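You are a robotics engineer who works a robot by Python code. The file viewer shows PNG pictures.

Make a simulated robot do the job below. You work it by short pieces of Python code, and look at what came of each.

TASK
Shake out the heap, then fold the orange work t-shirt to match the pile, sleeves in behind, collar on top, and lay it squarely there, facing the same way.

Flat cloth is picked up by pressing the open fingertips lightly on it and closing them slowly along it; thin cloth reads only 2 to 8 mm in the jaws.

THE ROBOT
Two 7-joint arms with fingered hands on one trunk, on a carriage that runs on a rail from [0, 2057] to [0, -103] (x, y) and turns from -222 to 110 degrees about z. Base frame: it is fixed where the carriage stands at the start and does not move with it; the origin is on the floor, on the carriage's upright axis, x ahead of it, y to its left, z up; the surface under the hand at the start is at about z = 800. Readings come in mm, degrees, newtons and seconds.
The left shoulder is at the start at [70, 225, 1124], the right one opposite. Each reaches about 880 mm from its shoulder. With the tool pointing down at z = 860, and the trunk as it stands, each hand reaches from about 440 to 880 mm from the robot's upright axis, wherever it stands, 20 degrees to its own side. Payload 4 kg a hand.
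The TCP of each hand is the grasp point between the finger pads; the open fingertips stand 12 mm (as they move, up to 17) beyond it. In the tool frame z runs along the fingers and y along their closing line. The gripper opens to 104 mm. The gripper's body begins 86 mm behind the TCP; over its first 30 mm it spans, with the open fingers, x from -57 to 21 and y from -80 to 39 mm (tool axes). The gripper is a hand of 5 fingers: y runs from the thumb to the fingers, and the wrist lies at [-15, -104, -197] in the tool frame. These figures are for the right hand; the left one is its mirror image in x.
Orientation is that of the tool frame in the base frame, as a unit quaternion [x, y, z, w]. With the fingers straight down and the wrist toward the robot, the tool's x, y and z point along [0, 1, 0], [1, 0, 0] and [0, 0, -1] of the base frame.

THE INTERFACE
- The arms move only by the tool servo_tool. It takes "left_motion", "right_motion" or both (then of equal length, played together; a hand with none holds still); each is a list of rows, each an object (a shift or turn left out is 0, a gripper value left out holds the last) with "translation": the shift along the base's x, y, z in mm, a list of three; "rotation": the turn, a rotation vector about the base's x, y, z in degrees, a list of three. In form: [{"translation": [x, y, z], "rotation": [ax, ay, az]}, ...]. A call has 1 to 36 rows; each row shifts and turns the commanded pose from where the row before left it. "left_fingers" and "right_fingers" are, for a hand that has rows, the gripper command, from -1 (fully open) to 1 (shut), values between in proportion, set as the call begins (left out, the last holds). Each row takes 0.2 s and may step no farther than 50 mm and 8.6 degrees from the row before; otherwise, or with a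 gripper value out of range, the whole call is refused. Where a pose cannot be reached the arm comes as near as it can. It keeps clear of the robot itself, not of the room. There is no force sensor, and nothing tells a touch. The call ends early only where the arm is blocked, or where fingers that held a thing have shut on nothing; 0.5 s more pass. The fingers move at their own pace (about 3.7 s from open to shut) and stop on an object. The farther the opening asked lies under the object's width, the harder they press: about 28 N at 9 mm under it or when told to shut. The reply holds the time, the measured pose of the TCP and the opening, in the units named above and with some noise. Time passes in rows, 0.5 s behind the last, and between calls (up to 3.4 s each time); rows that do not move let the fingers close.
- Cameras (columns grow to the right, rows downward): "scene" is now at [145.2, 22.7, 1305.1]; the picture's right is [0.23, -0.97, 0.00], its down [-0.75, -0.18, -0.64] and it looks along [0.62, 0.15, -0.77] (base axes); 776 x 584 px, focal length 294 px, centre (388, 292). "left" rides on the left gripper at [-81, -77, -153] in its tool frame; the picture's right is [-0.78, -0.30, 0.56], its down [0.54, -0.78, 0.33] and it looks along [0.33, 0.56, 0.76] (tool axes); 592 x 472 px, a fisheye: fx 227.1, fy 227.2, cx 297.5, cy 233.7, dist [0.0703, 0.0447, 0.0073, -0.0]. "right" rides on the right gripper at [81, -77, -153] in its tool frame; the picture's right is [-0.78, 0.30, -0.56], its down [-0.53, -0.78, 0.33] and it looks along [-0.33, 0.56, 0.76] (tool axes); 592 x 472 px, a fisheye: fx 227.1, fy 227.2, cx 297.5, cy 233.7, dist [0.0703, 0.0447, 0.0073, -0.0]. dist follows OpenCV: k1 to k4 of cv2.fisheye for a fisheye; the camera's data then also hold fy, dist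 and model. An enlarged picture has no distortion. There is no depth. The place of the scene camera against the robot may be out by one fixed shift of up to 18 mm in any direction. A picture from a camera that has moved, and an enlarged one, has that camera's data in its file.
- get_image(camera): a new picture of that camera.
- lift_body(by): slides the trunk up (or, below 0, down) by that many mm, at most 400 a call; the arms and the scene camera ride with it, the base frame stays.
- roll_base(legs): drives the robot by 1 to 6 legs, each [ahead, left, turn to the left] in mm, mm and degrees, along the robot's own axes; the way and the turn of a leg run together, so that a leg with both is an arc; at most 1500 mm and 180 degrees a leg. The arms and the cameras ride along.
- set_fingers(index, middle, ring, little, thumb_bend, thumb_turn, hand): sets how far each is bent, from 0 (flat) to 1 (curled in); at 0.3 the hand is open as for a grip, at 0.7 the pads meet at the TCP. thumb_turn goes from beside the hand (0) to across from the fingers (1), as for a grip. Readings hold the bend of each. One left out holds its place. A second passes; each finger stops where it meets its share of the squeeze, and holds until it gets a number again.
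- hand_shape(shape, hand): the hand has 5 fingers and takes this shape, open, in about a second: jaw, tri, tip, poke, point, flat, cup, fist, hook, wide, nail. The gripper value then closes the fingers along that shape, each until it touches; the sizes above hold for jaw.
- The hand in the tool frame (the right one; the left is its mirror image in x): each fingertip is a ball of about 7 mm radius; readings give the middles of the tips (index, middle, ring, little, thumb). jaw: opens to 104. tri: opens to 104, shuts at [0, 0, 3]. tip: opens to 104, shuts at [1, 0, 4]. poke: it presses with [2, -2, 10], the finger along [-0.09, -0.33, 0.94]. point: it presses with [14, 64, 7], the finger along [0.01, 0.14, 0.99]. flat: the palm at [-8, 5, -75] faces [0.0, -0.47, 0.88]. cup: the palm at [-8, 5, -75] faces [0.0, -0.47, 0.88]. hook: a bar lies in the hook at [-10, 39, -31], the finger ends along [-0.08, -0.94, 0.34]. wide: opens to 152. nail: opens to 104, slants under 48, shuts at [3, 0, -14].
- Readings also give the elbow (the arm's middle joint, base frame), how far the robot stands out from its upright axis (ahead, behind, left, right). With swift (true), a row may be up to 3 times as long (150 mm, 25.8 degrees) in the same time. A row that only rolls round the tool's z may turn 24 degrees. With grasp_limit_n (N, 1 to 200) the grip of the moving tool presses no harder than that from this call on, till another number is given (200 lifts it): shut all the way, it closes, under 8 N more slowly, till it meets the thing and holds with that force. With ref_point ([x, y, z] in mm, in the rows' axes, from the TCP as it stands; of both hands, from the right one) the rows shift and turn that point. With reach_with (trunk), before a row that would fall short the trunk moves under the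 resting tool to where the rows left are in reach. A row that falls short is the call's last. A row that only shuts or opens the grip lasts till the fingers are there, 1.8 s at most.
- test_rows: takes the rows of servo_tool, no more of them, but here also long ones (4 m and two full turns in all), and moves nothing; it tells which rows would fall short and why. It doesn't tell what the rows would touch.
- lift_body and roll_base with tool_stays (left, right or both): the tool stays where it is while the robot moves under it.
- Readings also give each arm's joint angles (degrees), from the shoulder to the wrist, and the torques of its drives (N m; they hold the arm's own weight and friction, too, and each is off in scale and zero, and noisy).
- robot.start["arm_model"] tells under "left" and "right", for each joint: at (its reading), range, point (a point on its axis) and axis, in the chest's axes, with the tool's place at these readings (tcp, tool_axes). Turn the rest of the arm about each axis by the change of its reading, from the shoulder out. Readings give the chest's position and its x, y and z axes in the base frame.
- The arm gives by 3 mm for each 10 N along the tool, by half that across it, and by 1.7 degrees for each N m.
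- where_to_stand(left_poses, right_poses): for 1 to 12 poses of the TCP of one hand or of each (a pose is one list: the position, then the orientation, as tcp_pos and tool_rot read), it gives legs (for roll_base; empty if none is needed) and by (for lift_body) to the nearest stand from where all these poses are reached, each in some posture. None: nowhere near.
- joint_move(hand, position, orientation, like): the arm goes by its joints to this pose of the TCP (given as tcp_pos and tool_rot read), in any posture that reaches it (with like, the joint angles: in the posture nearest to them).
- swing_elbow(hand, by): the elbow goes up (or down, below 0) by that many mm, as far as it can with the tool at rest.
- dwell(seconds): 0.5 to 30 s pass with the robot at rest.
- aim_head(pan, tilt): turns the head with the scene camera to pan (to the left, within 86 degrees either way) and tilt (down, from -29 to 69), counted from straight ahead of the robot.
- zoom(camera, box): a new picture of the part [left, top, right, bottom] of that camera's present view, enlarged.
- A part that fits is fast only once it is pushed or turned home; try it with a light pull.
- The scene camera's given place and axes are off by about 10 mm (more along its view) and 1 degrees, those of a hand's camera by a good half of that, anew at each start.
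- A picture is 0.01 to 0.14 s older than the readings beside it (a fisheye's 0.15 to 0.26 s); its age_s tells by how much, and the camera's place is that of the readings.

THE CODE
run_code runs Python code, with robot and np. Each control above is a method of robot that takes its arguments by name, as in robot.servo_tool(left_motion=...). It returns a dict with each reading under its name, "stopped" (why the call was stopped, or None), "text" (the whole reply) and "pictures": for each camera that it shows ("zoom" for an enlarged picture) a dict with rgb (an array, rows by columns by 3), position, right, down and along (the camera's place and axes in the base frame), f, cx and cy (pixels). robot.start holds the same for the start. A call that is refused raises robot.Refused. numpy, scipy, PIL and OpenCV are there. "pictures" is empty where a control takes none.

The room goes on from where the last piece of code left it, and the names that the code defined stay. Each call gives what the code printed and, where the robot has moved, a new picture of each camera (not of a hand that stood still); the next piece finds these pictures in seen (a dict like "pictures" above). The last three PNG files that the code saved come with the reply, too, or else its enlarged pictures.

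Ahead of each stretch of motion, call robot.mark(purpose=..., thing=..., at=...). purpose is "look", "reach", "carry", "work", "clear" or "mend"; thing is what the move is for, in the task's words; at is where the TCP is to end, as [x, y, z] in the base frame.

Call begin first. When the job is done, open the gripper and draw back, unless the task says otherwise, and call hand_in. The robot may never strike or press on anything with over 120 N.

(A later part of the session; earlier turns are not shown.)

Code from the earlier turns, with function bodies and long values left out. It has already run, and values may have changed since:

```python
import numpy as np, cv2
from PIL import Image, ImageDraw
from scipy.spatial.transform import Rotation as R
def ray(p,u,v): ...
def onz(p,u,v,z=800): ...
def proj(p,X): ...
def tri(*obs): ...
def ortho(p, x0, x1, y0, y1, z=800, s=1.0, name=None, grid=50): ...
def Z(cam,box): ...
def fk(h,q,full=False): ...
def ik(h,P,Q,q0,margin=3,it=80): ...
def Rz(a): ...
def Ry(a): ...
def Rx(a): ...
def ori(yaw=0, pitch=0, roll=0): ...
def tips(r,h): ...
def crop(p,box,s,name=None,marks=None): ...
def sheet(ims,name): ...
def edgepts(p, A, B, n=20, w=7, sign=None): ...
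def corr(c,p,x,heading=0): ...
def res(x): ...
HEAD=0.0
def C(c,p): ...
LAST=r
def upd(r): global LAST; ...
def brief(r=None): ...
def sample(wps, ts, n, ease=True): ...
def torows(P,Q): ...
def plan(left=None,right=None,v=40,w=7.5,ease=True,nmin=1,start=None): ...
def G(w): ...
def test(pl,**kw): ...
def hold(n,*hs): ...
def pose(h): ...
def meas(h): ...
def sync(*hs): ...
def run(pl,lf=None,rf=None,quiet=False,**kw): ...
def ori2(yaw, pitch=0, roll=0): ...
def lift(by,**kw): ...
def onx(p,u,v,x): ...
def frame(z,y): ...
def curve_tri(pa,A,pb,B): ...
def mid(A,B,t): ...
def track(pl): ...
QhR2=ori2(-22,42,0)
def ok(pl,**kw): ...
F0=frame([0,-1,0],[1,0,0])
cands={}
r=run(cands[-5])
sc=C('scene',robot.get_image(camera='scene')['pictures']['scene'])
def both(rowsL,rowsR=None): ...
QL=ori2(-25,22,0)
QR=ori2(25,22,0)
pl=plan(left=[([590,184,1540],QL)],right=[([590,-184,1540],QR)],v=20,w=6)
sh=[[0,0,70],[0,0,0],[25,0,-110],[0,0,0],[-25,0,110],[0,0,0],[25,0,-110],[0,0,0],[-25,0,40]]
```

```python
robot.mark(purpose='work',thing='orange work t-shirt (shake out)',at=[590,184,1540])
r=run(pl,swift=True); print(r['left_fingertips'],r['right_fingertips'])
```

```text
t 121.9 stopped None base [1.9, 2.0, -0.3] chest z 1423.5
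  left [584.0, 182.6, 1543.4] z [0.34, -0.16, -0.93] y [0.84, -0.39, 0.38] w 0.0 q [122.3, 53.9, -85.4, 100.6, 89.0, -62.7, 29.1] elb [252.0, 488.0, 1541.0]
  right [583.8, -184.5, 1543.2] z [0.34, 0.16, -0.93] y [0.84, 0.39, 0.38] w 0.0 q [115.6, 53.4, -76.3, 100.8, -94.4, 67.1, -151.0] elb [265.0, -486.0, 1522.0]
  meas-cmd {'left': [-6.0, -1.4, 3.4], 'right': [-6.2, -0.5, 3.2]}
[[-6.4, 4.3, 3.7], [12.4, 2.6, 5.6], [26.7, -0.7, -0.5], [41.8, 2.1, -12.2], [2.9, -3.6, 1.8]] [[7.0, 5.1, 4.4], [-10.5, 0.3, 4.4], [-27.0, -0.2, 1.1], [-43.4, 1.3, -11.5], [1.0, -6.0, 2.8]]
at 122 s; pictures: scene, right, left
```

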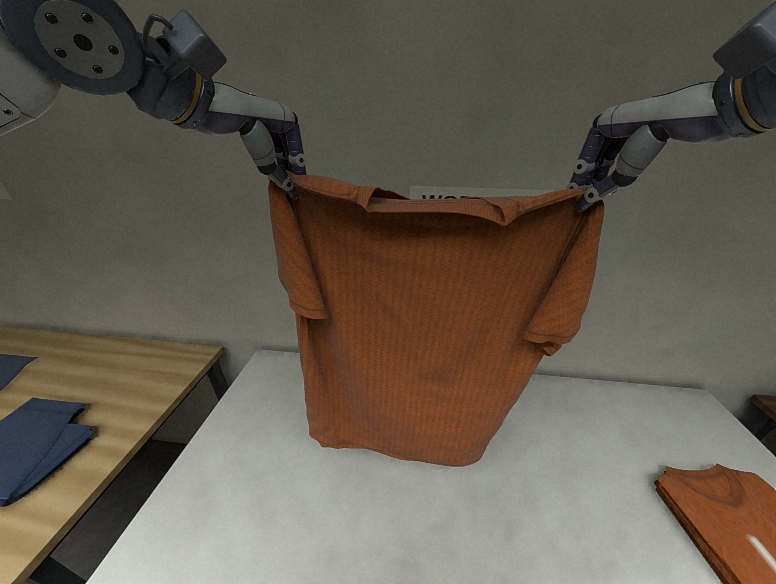

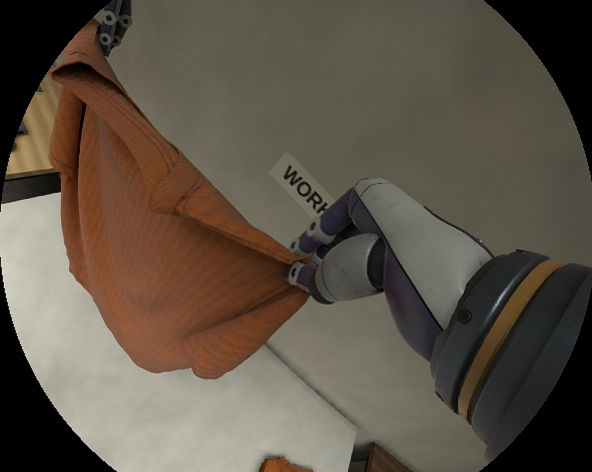

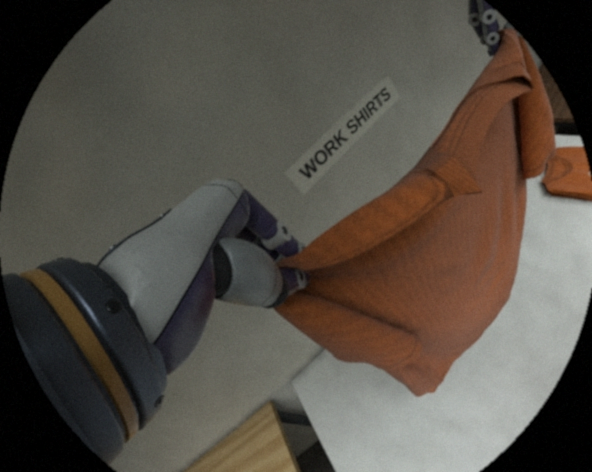

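```python
def base(): return np.array([0,LAST['robot x, y, heading'][1],0.]),LAST['robot x, y, heading'][2]
def rel(P,Q,yb,hd,dz=0):
    # pose meant for stand (yb,hd, trunk moved by dz) -> the same arm pose at the present stand
    b,h=base(); M=Rz(h-hd); return (b+M@(np.array(P,float)-[0,yb,dz]),M@Q)
XC=580; HW=184; HD=-55
def LP(y,z,pitch,yl=-95,yr=-70): return (([XC+HW,y,z],ori2(yl,pitch,0)),([XC-HW,y,z],ori2(yr,pitch,0)))
seq=[(LP(-130,1450,25),0),(LP(-170,1370,22),0),(LP(-300,1200,15),0),(LP(-345,825,0,-80,-75),-250)]
L=[rel(*s[0],0,HD,dz) for s,dz in seq]; Rr=[rel(*s[1],0,HD,dz) for s,dz in seq]
print([p.round() for p,q in L],[p.round() for p,q in Rr])
pl=plan(left=L,right=Rr); ok(pl)
T=track(pl); print(np.linalg.norm(T['left']-T['right'],axis=1))
```

```text
[array([ 548.,  550., 1450.]), array([ 580.,  527., 1370.]), array([ 686.,  452., 1200.]), array([ 723.,  426., 1075.])] [array([ 335.,  250., 1450.]), array([ 368.,  227., 1370.]), array([ 474.,  152., 1200.]), array([ 510.,  126., 1075.])]
28 rows right hand would fall short: row 11, 12, 13, 14, 15 (row 11: the arm would meet the robot's body; short by 9.0 mm and 1.0 degrees; another posture of the arm reaches the last pose; with reach_with the robot looks for a place from which the rows are in reach)
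[363.9 360.3 357.5 355.9 355.4 355.9 357.3 359.2 361.4 363.4 365.2 366.6
 367.5 367.9 368.  368.  368.  368.  368.  368.  368.  368.  368.  368.
 368.  368.  368.  368. ]
at 126 s; pictures: scene
```

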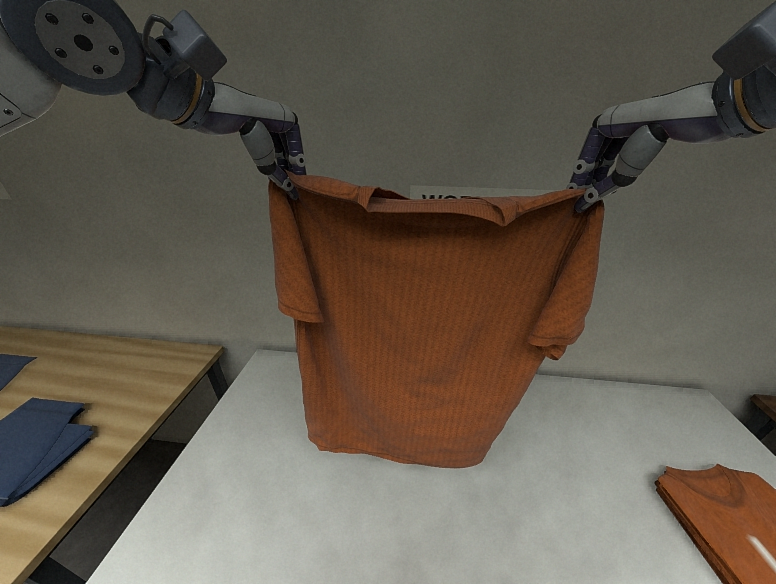

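```python
for HD,y0,y1,yr in [(-45,-110,-270,-50),(-50,-130,-290,-45),(-55,-170,-320,-50)]:
    seq=[(LP(y0,1450,22,-90,yr),0),(LP(y0-30,1380,20,-90,yr),0),(LP(y1,1210,12,-85,yr-10),0),(LP(y1-40,825,0,-75,-70),-260)]
    L=[rel(*s[0],0,HD,dz) for s,dz in seq]; Rr=[rel(*s[1],0,HD,dz) for s,dz in seq]
    pl=plan(left=L,right=Rr); print(HD,end=' '); ok(pl)
```

```text
-45 26 rows right hand would fall short: row 13, 14 (row 13: the arm would meet the robot's body; short by 16.0 mm and 3.0 degrees; another posture of the arm reaches the last pose; with reach_with the robot looks for a place from which the rows are in reach)
-50 27 rows right hand would fall short: row 14, 16, 17, 18 (row 14: the arm would meet the robot's body; short by 15.0 mm and 2.0 degrees; another posture of the arm reaches the last pose; with reach_with the robot looks for a place from which the rows are in reach)
-55 26 rows right hand would fall short: row 13, 15, 16, 17, 18, 19, 20, 21, 22, 23, 24, 25, 26 (row 13: the arm would meet the robot's body; short by 16.0 mm and 2.0 degrees; another posture of the arm reaches the last pose; with reach_with the robot looks for a place fr
at 126 s; pictures: scene
```

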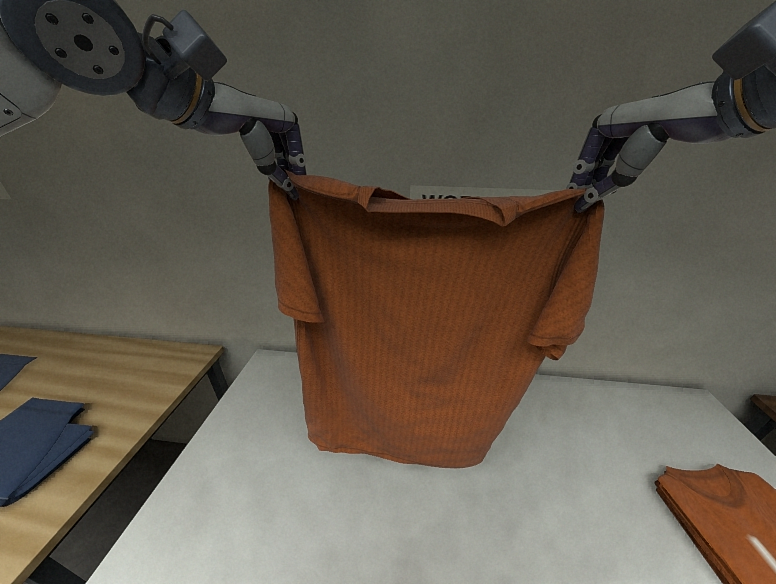

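```python
XC=615
for HD,y0,y1,yr,pr in [(-50,-130,-290,-30,22),(-50,-150,-300,-45,12),(-45,-130,-270,-30,15),(-55,-170,-320,-35,15)]:
    seq=[(LP(y0,1450,pr,-90,yr),0),(LP(y0-30,1380,pr,-90,yr),0),(LP(y1,1210,10,-80,yr-10),0),(LP(y1-30,825,3,-70,-60),-290)]
    L=[rel(*s[0],0,HD,dz) for s,dz in seq]; Rr=[rel(*s[1],0,HD,dz) for s,dz in seq]
    pl=plan(left=L,right=Rr); print(HD,end=' '); ok(pl)
```

```text
-50 27 rows OK
-50 26 rows right hand would fall short: row 14 (row 14: the arm would meet the robot's body; short by 7.0 mm and 1.0 degrees; another posture of the arm reaches the last pose; with reach_with the robot looks for a place from which the rows are in reach)
-45 25 rows OK
-55 26 rows OK
at 126 s; pictures: scene
```

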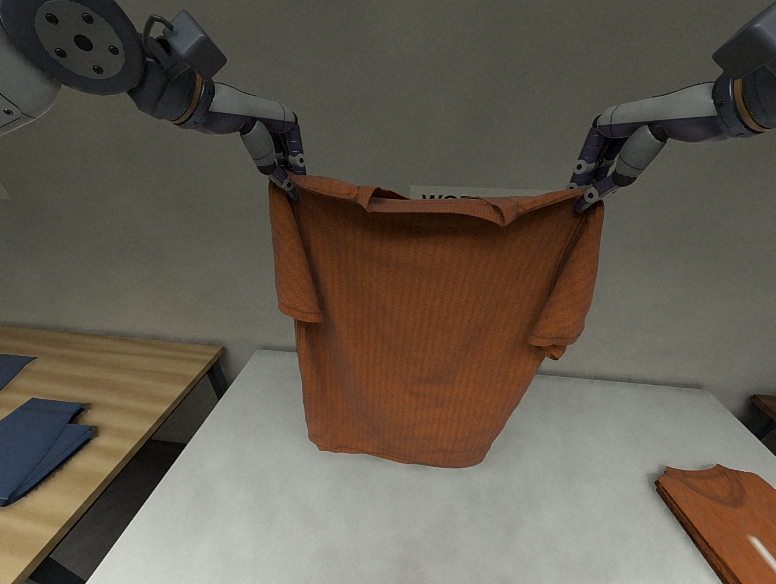

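```python
HD=-50;y0=-170;y1=-300;yr=-46;pr=14
seq=[(LP(y0,1470,pr,-92,yr),0),(LP(y0-15,1400,pr,-92,yr),0),(LP(y1,1250,10,-85,yr-12),0),(LP(y1-20,825,3,-70,-65),-290)]
L=[rel(*s[0],0,HD,dz) for s,dz in seq]; Rr=[rel(*s[1],0,HD,dz) for s,dz in seq]
def roll(legs,**kw):
    global HEAD
    r=upd(robot.roll_base(legs=legs,**kw)); sync(); HEAD=r['robot x, y, heading'][2]; brief(); return r
if ok(plan(left=L,right=Rr)):
    robot.mark(purpose='carry',thing='orange work t-shirt (to lay it flat)',at=[XC+HW,480,1470])
    run(plan(left=L[:1],right=Rr[:1],v=32))
    th=np.radians(HD); v=Rz(-HD/2)@np.array([0,650,0.])/(np.sin(th/2)/(th/2)); print(v)
    roll([[float(v[0]),float(v[1]),HD]])
    upd(robot.aim_head(pan=45,tilt=50))
```

```text
25 rows OK
t 130.2 stopped None base [1.9, 2.0, -0.3] chest z 1424.0
  left [640.8, 500.4, 1473.4] z [0.18, -0.16, -0.97] y [0.72, -0.65, 0.24] w 0.0 q [111.1, 52.0, -79.2, 31.8, 117.5, -88.4, -55.1] elb [278.0, 481.0, 1508.0]
  right [408.8, 221.2, 1469.8] z [0.24, 0.01, -0.97] y [0.97, 0.06, 0.24] w 0.0 q [133.4, -14.5, -86.1, 86.2, -98.2, 92.6, -82.2] elb [304.0, -120.0, 1648.0]
  meas-cmd {'left': [-5.7, -1.0, 3.4], 'right': [0.4, 0.4, -0.2]}
[-283.6  608.2    0. ]
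t 134.5 stopped None base [-0.7, 640.1, -50.0] chest z 1424.0
  left [795.3, 473.4, 1473.4] z [-0.01, -0.24, -0.97] y [-0.04, -0.97, 0.24] w 0.0 q [111.1, 52.0, -79.2, 31.8, 117.5, -88.4, -55.0] elb [548.0, 738.0, 1508.0]
  right [432.0, 472.1, 1469.9] z [0.16, -0.18, -0.97] y [0.67, -0.7, 0.24] w 0.0 q [133.4, -14.5, -86.1, 86.3, -98.2, 92.5, -82.2] elb [103.0, 332.0, 1648.0]
at 136 s; pictures: scene, right, left
```

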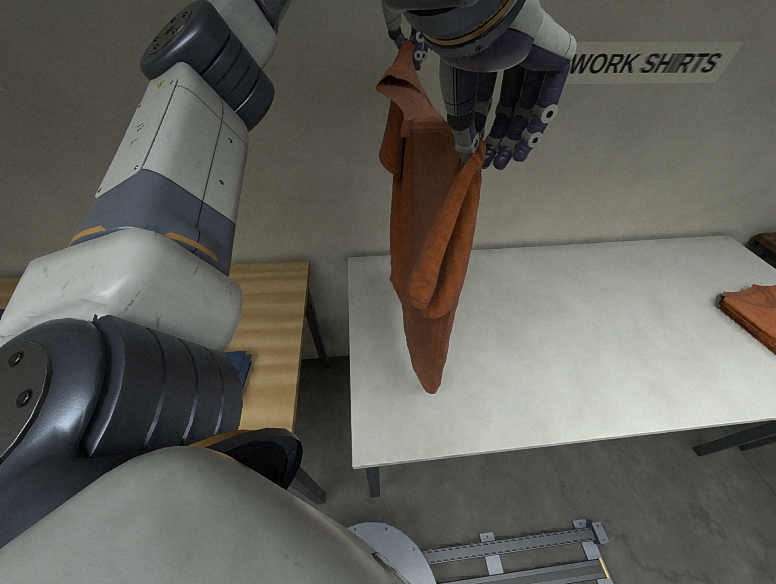

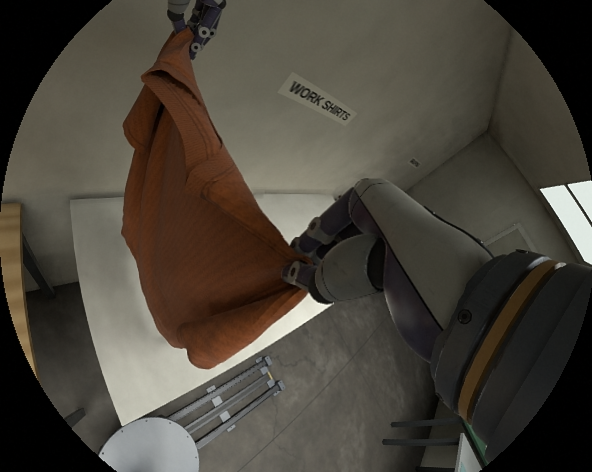

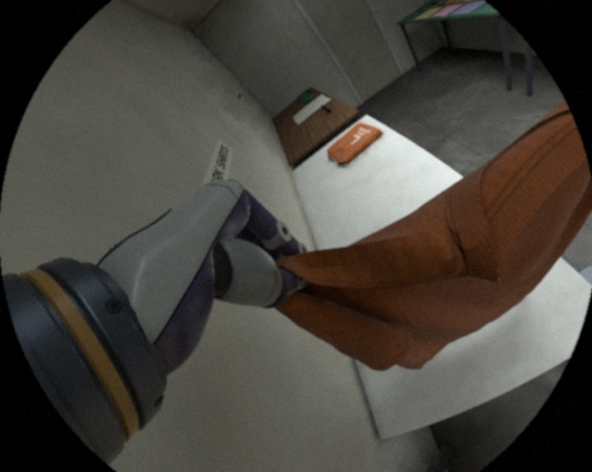

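```python
YB=LAST['robot x, y, heading'][1]
s=[LP(YB-185,1410,14,-92,-48),LP(YB-305,1280,10,-82,-60)]
pl=plan(left=[a[0] for a in s],right=[a[1] for a in s],v=28)
if ok(pl):
    robot.mark(purpose='work',thing='orange work t-shirt (lay it flat, face down)',at=[XC+HW,-240,825])
    run(pl)
    def along(dy): 
        v=Rz(-LAST['robot x, y, heading'][2])@np.array([0,dy,0.]); return [float(v[0]),float(v[1]),0]
    roll([along(-230)])
```

```text
9 rows OK
t 139.9 stopped None base [-0.7, 640.1, -50.0] chest z 1424.3
  left [798.2, 333.8, 1279.8] z [0.02, -0.17, -0.99] y [0.14, -0.98, 0.17] w 0.0 q [90.2, 44.8, -81.8, 39.8, 114.9, -59.2, -44.7] elb [554.0, 682.0, 1428.0]
  right [429.8, 333.3, 1280.5] z [0.09, -0.15, -0.98] y [0.49, -0.85, 0.18] w 0.0 q [101.6, -4.5, -95.1, 94.9, -123.7, 98.3, -72.5] elb [121.0, 221.0, 1491.0]
  meas-cmd {'left': [-0.8, -1.3, -0.2], 'right': [-1.2, -1.8, 0.5]}
t 142.5 stopped None base [-2.9, 413.2, -50.1] chest z 1424.3
  left [797.8, 107.1, 1280.1] z [0.02, -0.17, -0.98] y [0.14, -0.98, 0.17] w 0.0 q [90.2, 44.8, -81.8, 39.7, 114.9, -59.2, -44.7] elb [554.0, 454.0, 1428.0]
  right [429.7, 105.6, 1280.6] z [0.09, -0.15, -0.98] y [0.5, -0.85, 0.18] w 0.0 q [101.6, -4.6, -95.1, 94.8, -123.7, 98.2, -72.5] elb [121.0, -8.0, 1490.0]
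at 143 s; pictures: scene, right, left
```

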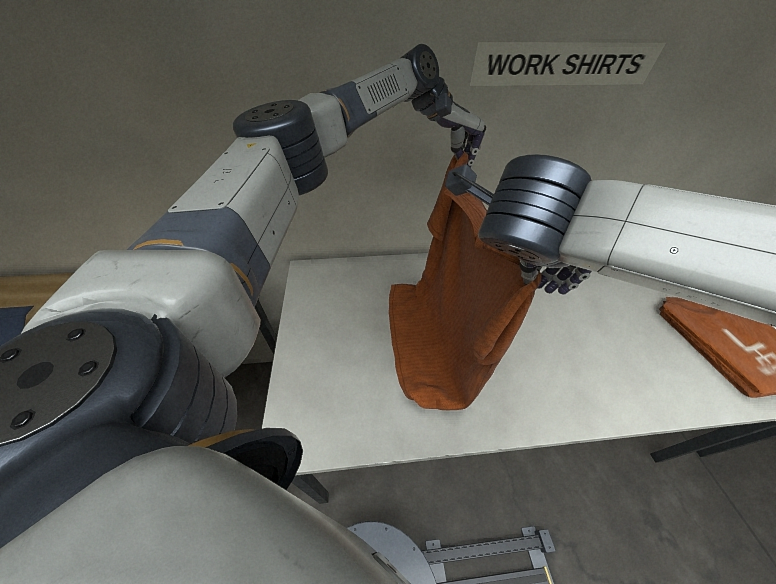

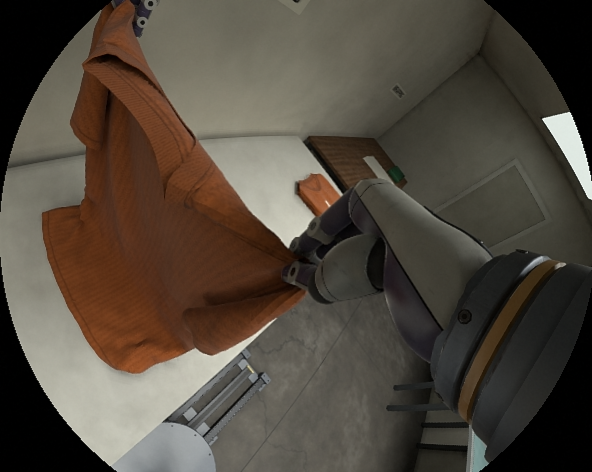

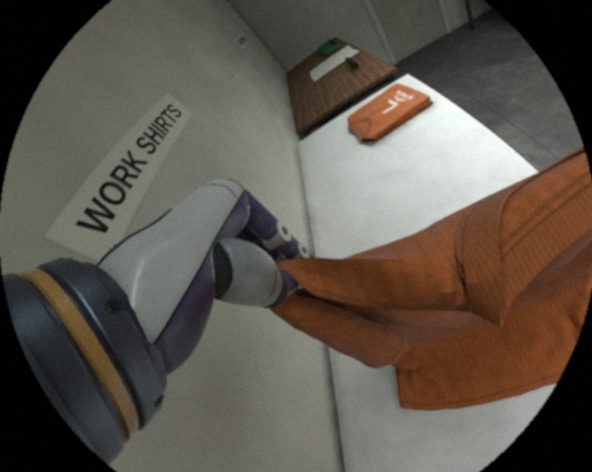

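```python
sc=C('scene',seen['scene']); rc=C('right',seen['right'])
for uv in [(390,285),(408,398),(464,408),(416,284)]: print(onz(sc,*uv,803))
for uv in [(43,212),(105,360),(140,372),(82,205)]: print(onz(rc,*uv,803))
```

```text
[863.4 256.8 803. ]
[441.1 252.3 803. ]
[399.8 106.5 803. ]
[860.  160.5 803. ]
[868.4 259.5 803. ]
[481.  273.8 803. ]
[417.4 228.  803. ]
[856.7 167.2 803. ]
at 143 s; pictures: none, as the robot has not moved
```

```python
lift(-275)
roll([along(-335)])
```

```text
t 153.1 stopped None base [-0.6, 73.0, -50.7] chest z 1150.3
  left [796.8, -236.0, 1004.8] z [0.02, -0.17, -0.98] y [0.13, -0.98, 0.17] w 0.0 q [89.5, 44.7, -80.3, 39.7, 113.7, -59.4, -44.5] elb [554.0, 113.0, 1152.0]
  right [428.6, -235.3, 1006.0] z [0.09, -0.15, -0.98] y [0.49, -0.85, 0.18] w 0.0 q [101.5, -4.5, -95.1, 94.9, -123.8, 98.2, -72.5] elb [119.0, -347.0, 1216.0]
at 153 s; pictures: scene, right, left
```

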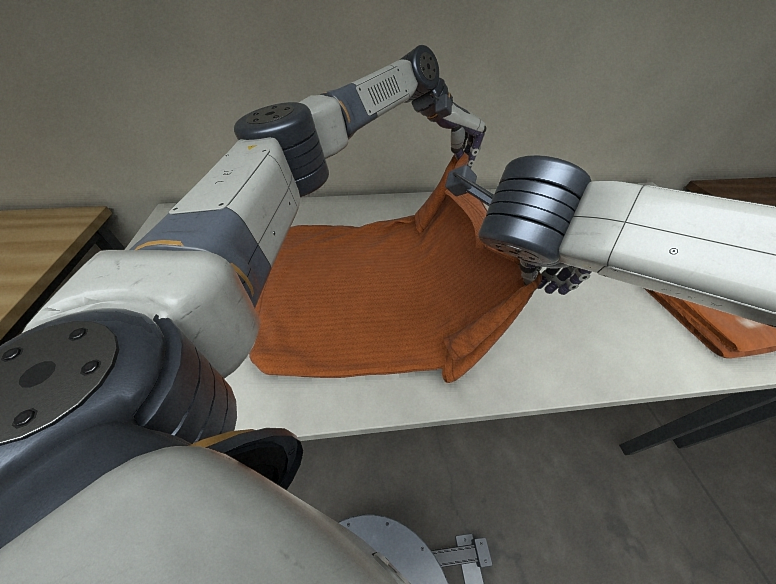

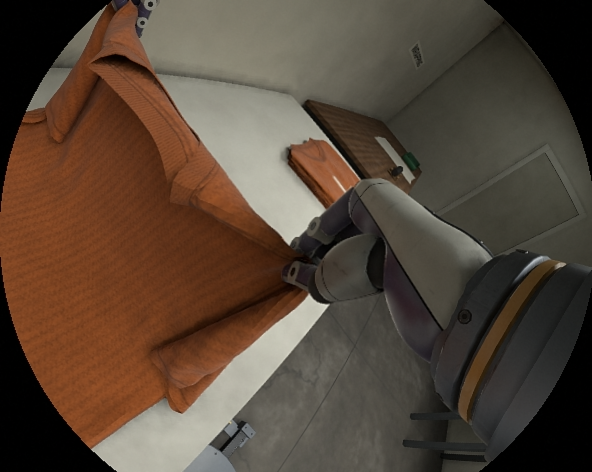

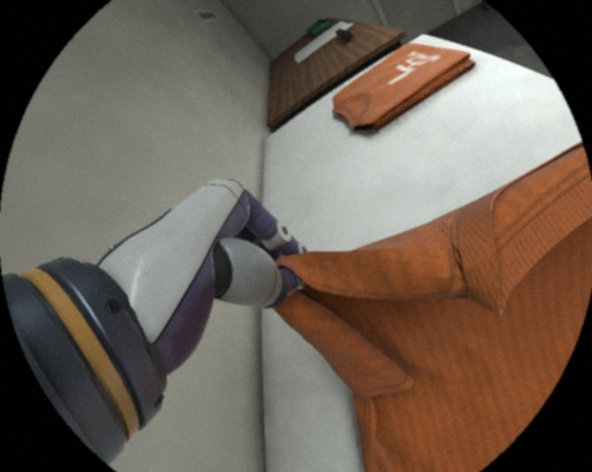

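```python
pl=plan(left=[([797,-268,940],ori2(-74,12,0)),([797,-285,870],ori2(-70,12,0))],right=[([427,-268,940],ori2(-68,8,0)),([427,-285,870],ori2(-72,5,0))],v=22)
if ok(pl):
    run(pl,quiet=True); roll([along(-100)])
```

```text
7 rows OK
t 157.9 stopped None base [0.6, -23.6, -50.3] chest z 1150.9
  left [796.9, -386.1, 869.2] z [0.08, -0.19, -0.98] y [0.33, -0.92, 0.21] w 0.0 q [76.3, 38.8, -81.1, 38.9, 108.1, -37.1, -33.8] elb [543.0, -16.0, 1088.0]
  right [427.2, -385.0, 869.6] z [0.03, -0.08, -1.0] y [0.31, -0.95, 0.09] w 0.0 q [81.9, -3.0, -97.0, 84.7, -136.8, 97.8, -69.8] elb [114.0, -455.0, 1101.0]
at 158 s; pictures: scene, right, left
```

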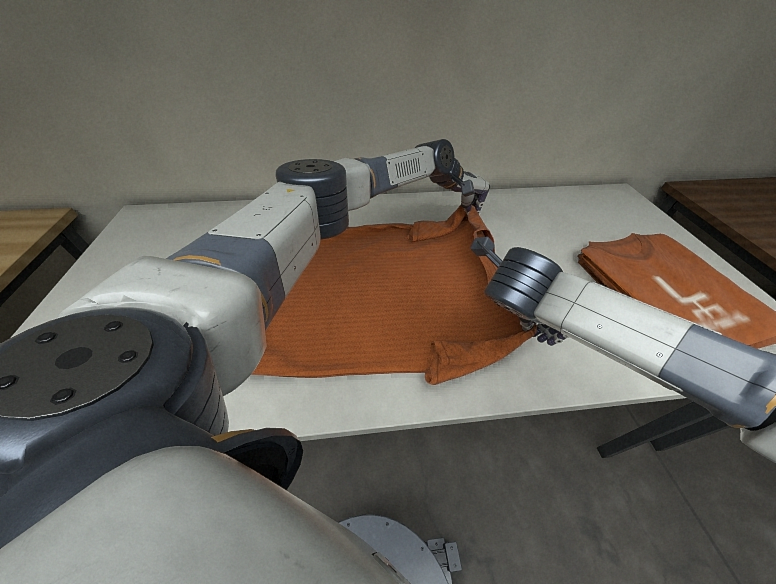

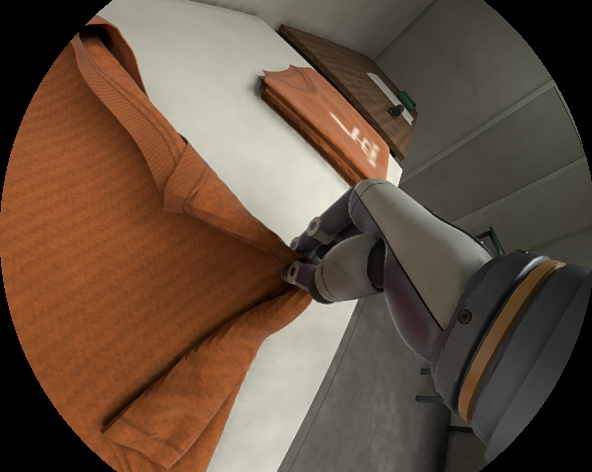

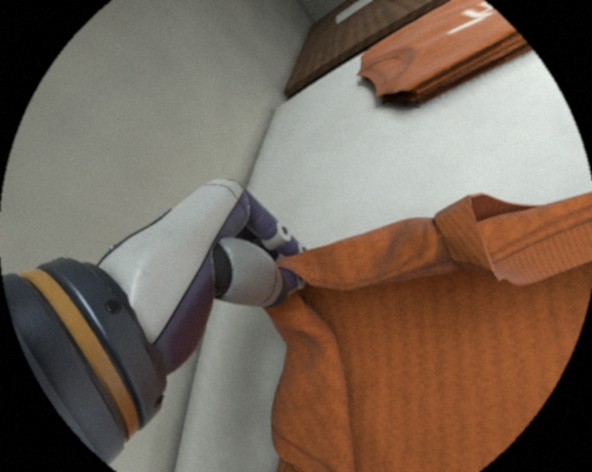

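```python
k1=C('left',Z('left',[400,170,560,310])); k2=C('right',Z('right',[120,110,240,240])); k3=C('scene',Z('scene',[430,185,550,345]))
```

```text
at 161 s; pictures: 165_zoom.png, 166_zoom.png, 167_zoom.png
```

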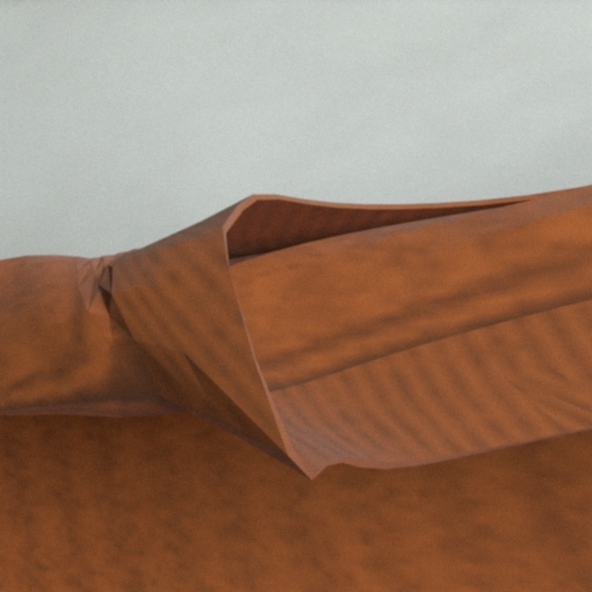

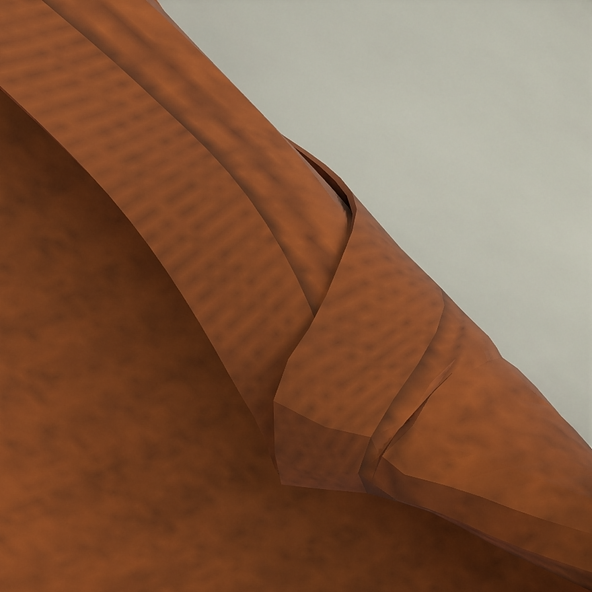

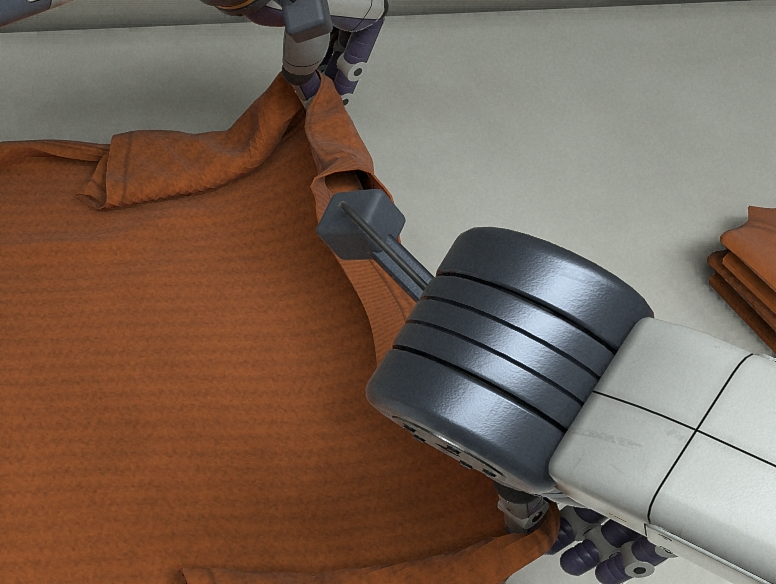

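```python
QL=ori2(-70,12,0); QR=ori2(-74,4,0)
p1=plan(left=[([797,-394,822],QL)],right=[([427,-394,822],QR)],v=14)
# test the whole stroke first
pt=plan(left=[([797,-394,822],QL),([790,-428,822],QL),([745,-445,826],QL),([735,-510,832],ori2(-62,25,0))],right=[([427,-394,822],QR),([434,-428,822],QR),([480,-445,826],QR),([490,-510,832],ori2(-74,12,0))],v=25)
ok(pt)
print(robot.test_rows(**pt)['text'])
```

```text
9 rows OK
every row is in reach
left fingertips at the last pose, as now bent (base frame): [[735.0, -520.0, 827.0], [753.0, -512.0, 825.0], [762.0, -500.0, 829.0], [774.0, -491.0, 841.0], [740.0, -511.0, 826.0]]
right fingertips at the last pose, as now bent (base frame): [[499.0, -514.0, 829.0], [479.0, -512.0, 829.0], [464.0, -517.0, 832.0], [448.0, -519.0, 845.0], [491.0, -503.0, 829.0]]
at 161 s; pictures: scene
```

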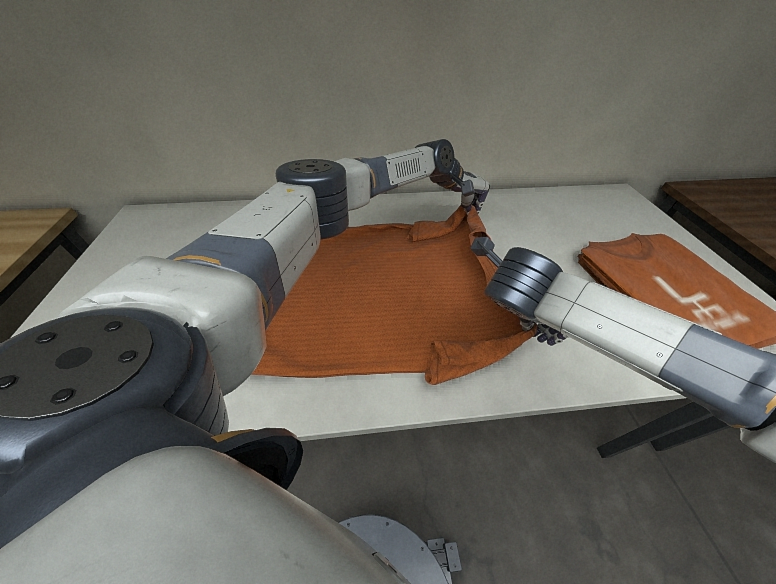

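```python
run(p1,quiet=True)
robot.mark(purpose='work',thing='orange work t-shirt (stroke the collar flat)',at=[735,-510,840])
pl=plan(left=[([803,-418,826],QL)],right=[([433,-418,824],QR)],v=3,ease=False)
r=run(pl,lf=G(52),rf=G(52)); print(tips(r,'left'),tips(r,'right'))
```

```text
t 167.1 stopped None base [0.6, -23.9, -50.3] chest z 1151.5
  left [797.6, -414.3, 824.8] z [0.07, -0.19, -0.98] y [0.34, -0.92, 0.21] w 52.2 q [72.7, 21.4, -51.2, 9.5, 94.4, -42.4, -54.2] elb [501.0, -104.0, 1068.0]
  right [433.2, -417.8, 824.1] z [0.01, -0.07, -1.0] y [0.27, -0.96, 0.07] w 51.8 q [76.1, -2.2, -96.9, 77.3, -141.8, 93.2, -72.8] elb [107.0, -453.0, 1068.0]
  meas-cmd {'left': [-5.4, 3.7, -1.2], 'right': [0.2, 0.2, 0.1]}
[[ 804.  -447.3  827.8]
 [ 819.8 -441.4  827.7]
 [ 835.  -435.4  831.7]
 [ 849.5 -430.7  843.9]
 [ 787.5 -383.8  814.7]] [[ 448.2 -447.3  822.4]
 [ 431.3 -452.7  823.6]
 [ 415.3 -459.   826. ]
 [ 401.  -462.6  838.7]
 [ 423.9 -385.8  818.3]]
at 167 s; pictures: scene, right, left
```

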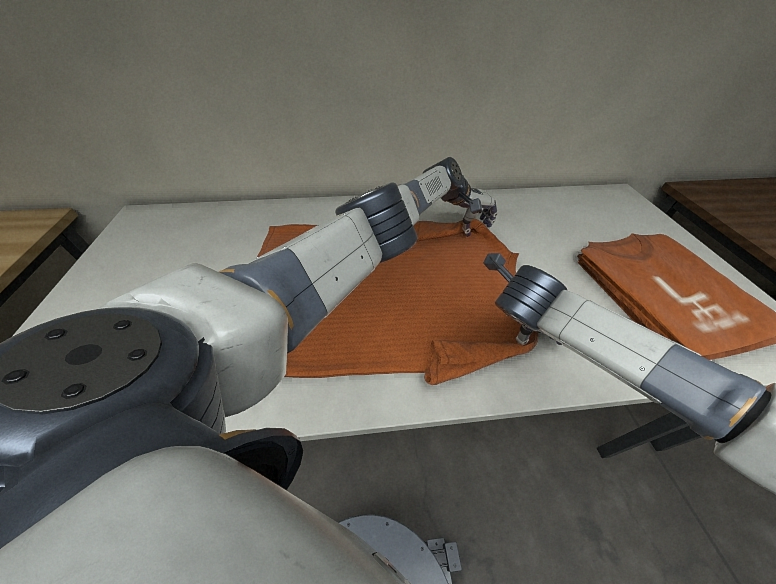

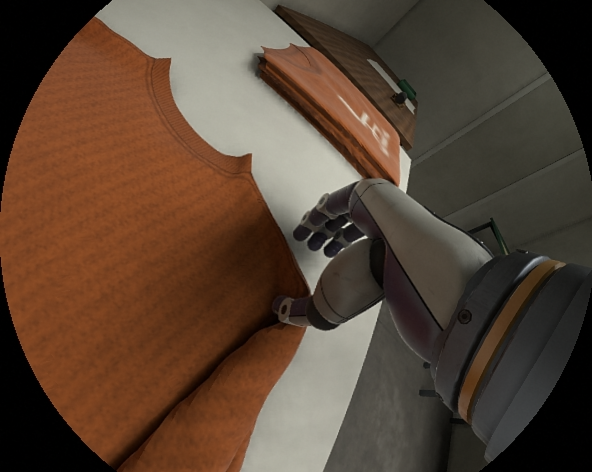

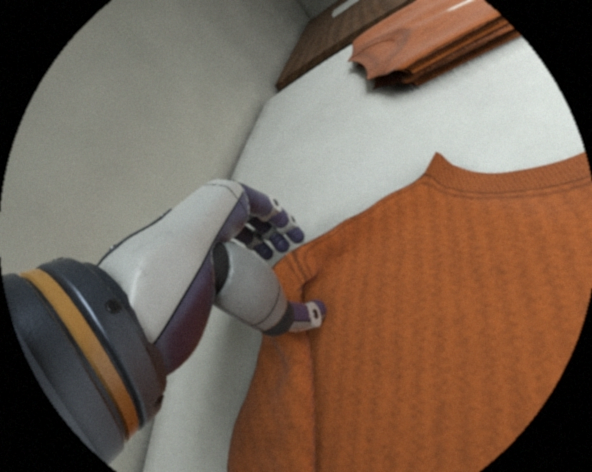

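```python
sync()
YB=LAST['robot x, y, heading'][1]
tl_=rel([560,250,1010],ori2(-20,10,0),-103,0); tr_=rel([540,-440,1010],ori2(20,10,0),-103,0)
pl=plan(left=[([775,-395,900],ori2(-70,12,0)),tl_],right=[([425,-425,900],ori2(-68,6,0)),tr_],v=42)
print(tl_[0],tr_[0])
if ok(pl):
    robot.mark(purpose='clear',thing='orange work t-shirt',at=[560,250,1010])
    run(pl,lf=-1,rf=-1,quiet=True)
    def arc(y,hd):
        h0=LAST['robot x, y, heading'][2]; th=hd-h0; t=np.radians(th); k=1 if abs(t)<1e-6 else np.sin(t/2)/(t/2)
        v=Rz(-h0-th/2)@np.array([0,y-LAST['robot x, y, heading'][1],0.])/k; return [float(v[0]),float(v[1]),float(th)]
    roll([arc(-100,0)])
    upd(robot.aim_head(pan=0,tilt=52))
```

```text
[ 629.3 -229.3 1010. ] [  85.6 -654.6 1010. ]
15 rows OK
t 174.3 stopped None base [0.7, -101.4, 0.0] chest z 1152.0
  left [565.2, 256.9, 1006.7] z [0.17, -0.06, -0.98] y [0.92, -0.34, 0.18] w 102.9 q [64.9, 77.0, -55.7, 108.3, 79.2, -54.5, 11.3] elb [157.0, 454.0, 1123.0]
  right [539.1, -434.0, 1010.5] z [0.16, 0.06, -0.99] y [0.92, 0.34, 0.17] w 102.9 q [89.6, 81.4, -83.2, 114.9, -99.9, 50.5, -162.6] elb [141.0, -656.0, 1154.0]
at 176 s; pictures: scene, right, left
```

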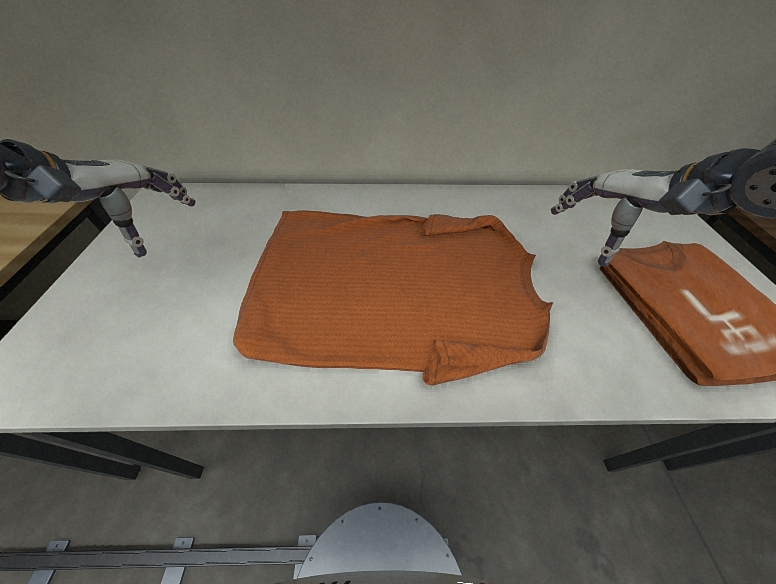

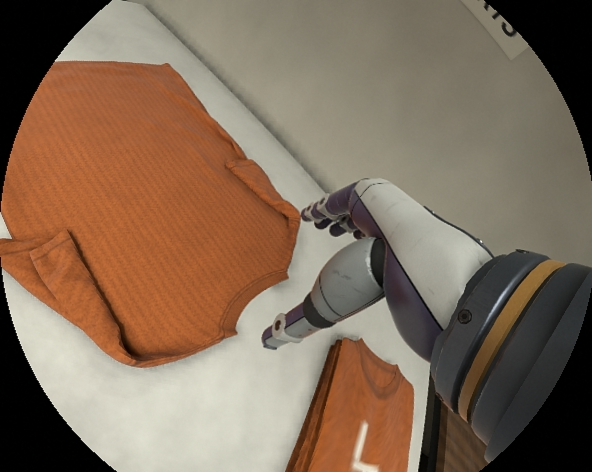

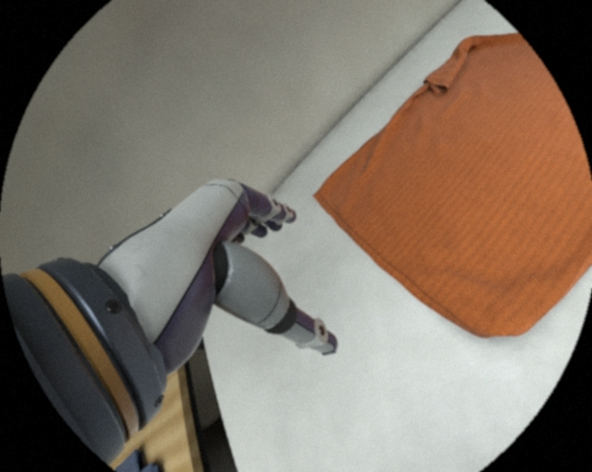

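```python
T1=C('scene',Z('scene',[220,170,570,420]))
ortho(T1,280,960,-560,260,z=804,s=1.5,name='a.png')
n1=C('scene',Z('scene',[410,315,560,400])); f1=C('scene',Z('scene',[400,195,530,255]))
Image.fromarray(n1['rgb']).save('b.png'); Image.fromarray(f1['rgb']).save('c.png')
```

```text
at 176 s; pictures: a.png, b.png, c.png
```

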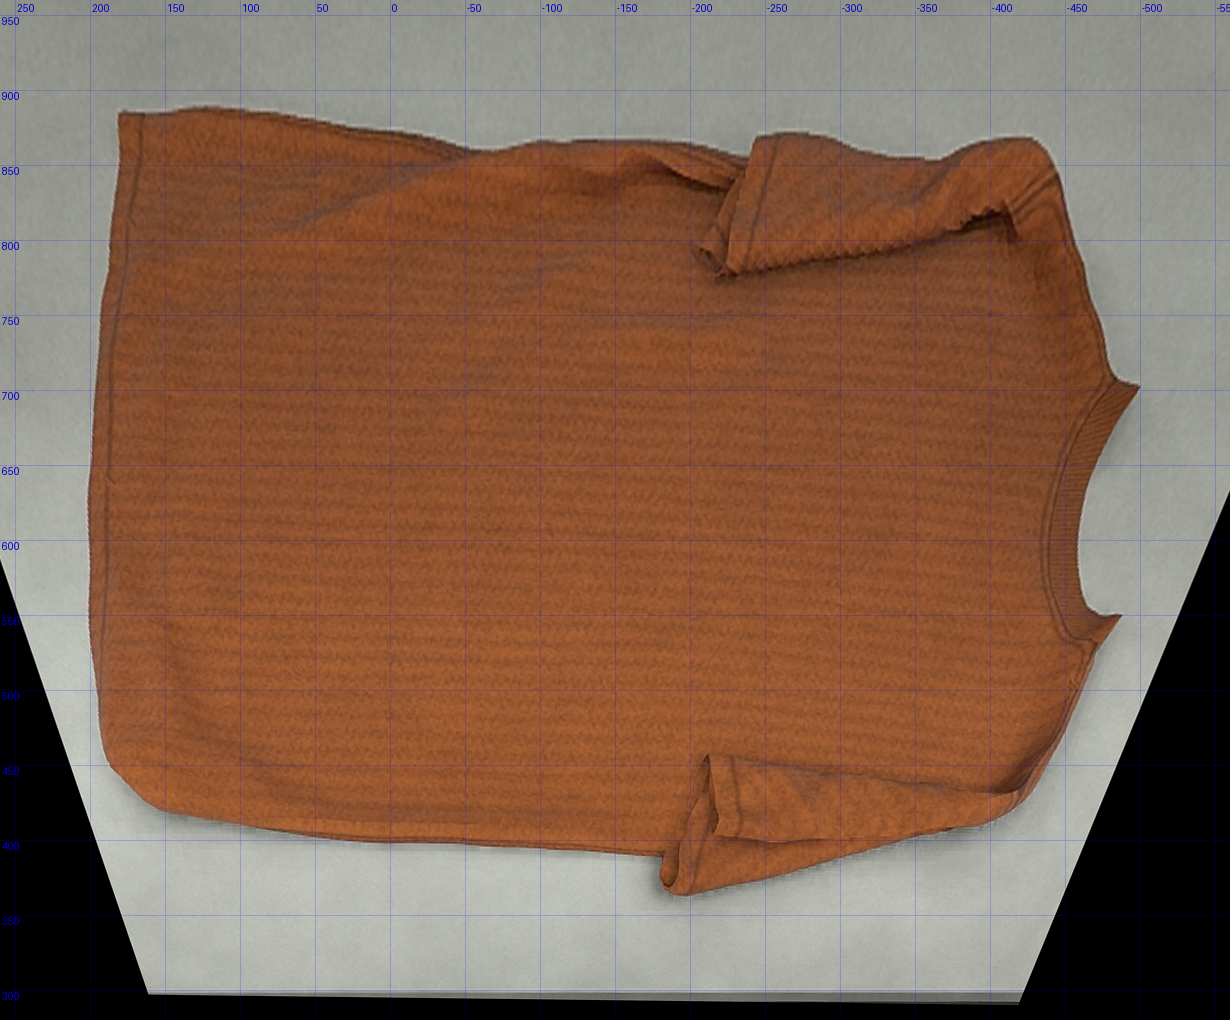

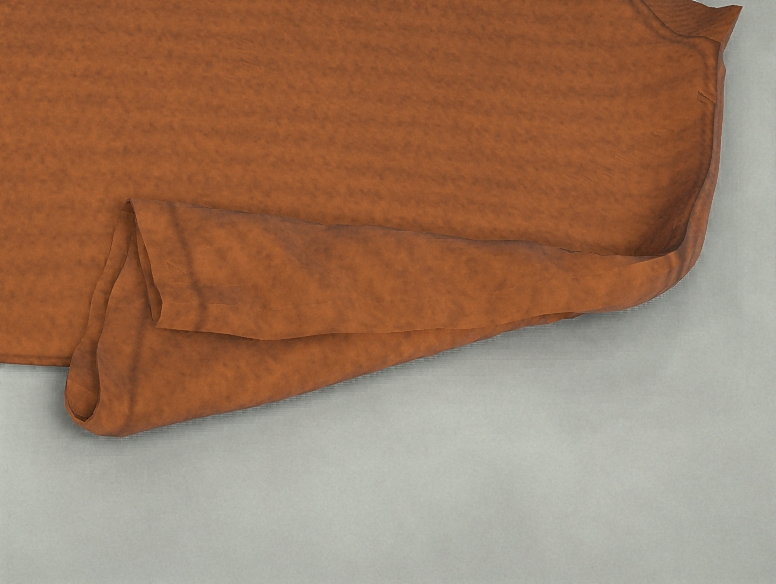

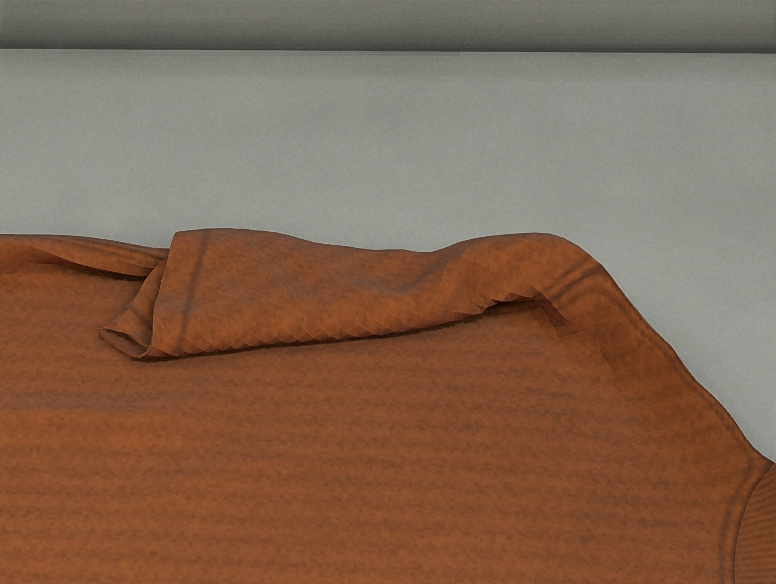

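```python
TH={'left':np.array([0,-59.5,2.]),'right':np.array([0,-59.5,2.])}
MID={'left':np.array([11,59,4.]),'right':np.array([-11,59,4.])}
def bytip(p,Q,t): return (np.array(p,float)-Q@t,Q)
QLs=ori2(-18,0,0); QRs=ori2(15,8,0)
Ls=[bytip(p,QLs,MID['left']) for p in ([752,-268,870],[755,-268,813],[835,-255,813],[915,-268,813])]
Rs=[bytip(p,QRs,TH['right']) for p in ([480,-250,870],[477,-250,813],[385,-245,813],[292,-290,813])]
print([p.round() for p,q in Ls],[p.round() for p,q in Rs])
for HD in(-28,-33):
    ok(plan(left=[rel(*a,-101,HD) for a in Ls],right=[rel(*a,-101,HD) for a in Rs]))
```

```text
[array([ 692., -260.,  874.]), array([ 695., -260.,  817.]), array([ 775., -247.,  817.]), array([ 855., -260.,  817.])] [array([ 537., -235.,  880.]), array([ 534., -235.,  823.]), array([ 442., -230.,  823.]), array([ 349., -275.,  823.])]
22 rows left hand would fall short: row 22 (row 22: the arm is stretched; short by 9.0 mm and 0.0 degrees; the last pose is in reach with the trunk moved by -50.0 mm; with reach_with the robot looks for a place from which the rows are in reach)
24 rows OK
at 176 s; pictures: scene
```

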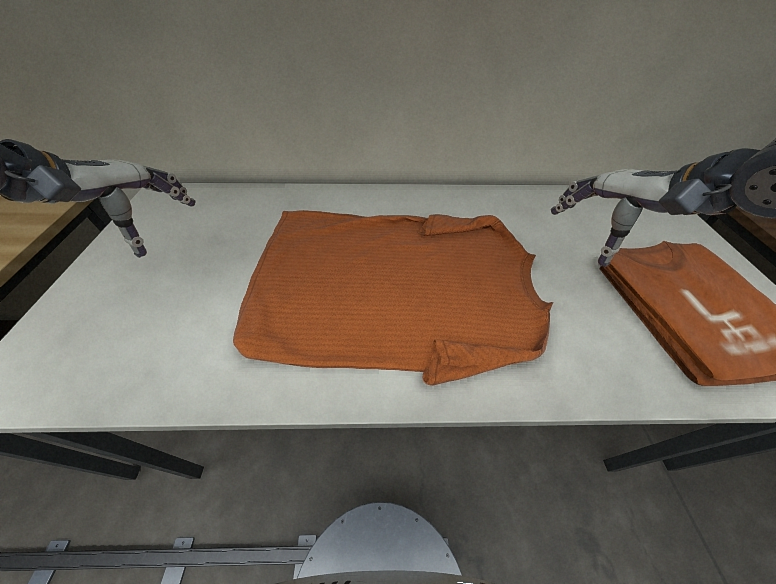

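```python
QRs=ori2(15,13,0); TR=np.array([0,-35,2.])
Rs=[bytip(p,QRs,TR) for p in ([478,-250,875],[477,-250,813],[385,-245,813],[292,-290,813])]
robot.mark(purpose='reach',thing='orange work t-shirt (pleated sleeves)',at=Ls[1][0].round().tolist())
roll([arc(-101,-33)])
pl=plan(left=Ls[:2],right=Rs[:2],v=38)
if ok(plan(left=Ls,right=Rs)):
    r=run(pl,rf=G(55)); print(tips(r,'left'),tips(r,'right'))
```

```text
t 177.9 stopped None base [0.3, -93.6, -32.6] chest z 1152.0
  left [668.1, -104.1, 1006.6] z [0.11, -0.14, -0.98] y [0.6, -0.78, 0.17] w 102.9 q [64.9, 77.0, -55.7, 108.3, 79.2, -54.6, 11.3] elb [432.0, 282.0, 1123.0]
  right [272.4, -671.2, 1010.5] z [0.17, -0.03, -0.99] y [0.96, -0.21, 0.17] w 102.9 q [89.6, 81.4, -83.2, 115.0, -99.9, 50.5, -162.6] elb [-183.0, -643.0, 1154.0]
23 rows right hand would fall short: row 22 (row 22: joint 5 at its end (1 is at the shoulder); short by 23.0 mm and 0.0 degrees; another posture of the arm reaches the last pose; with reach_with the robot looks for a place from which the rows are in reach)
at 178 s; pictures: scene, right, left
```

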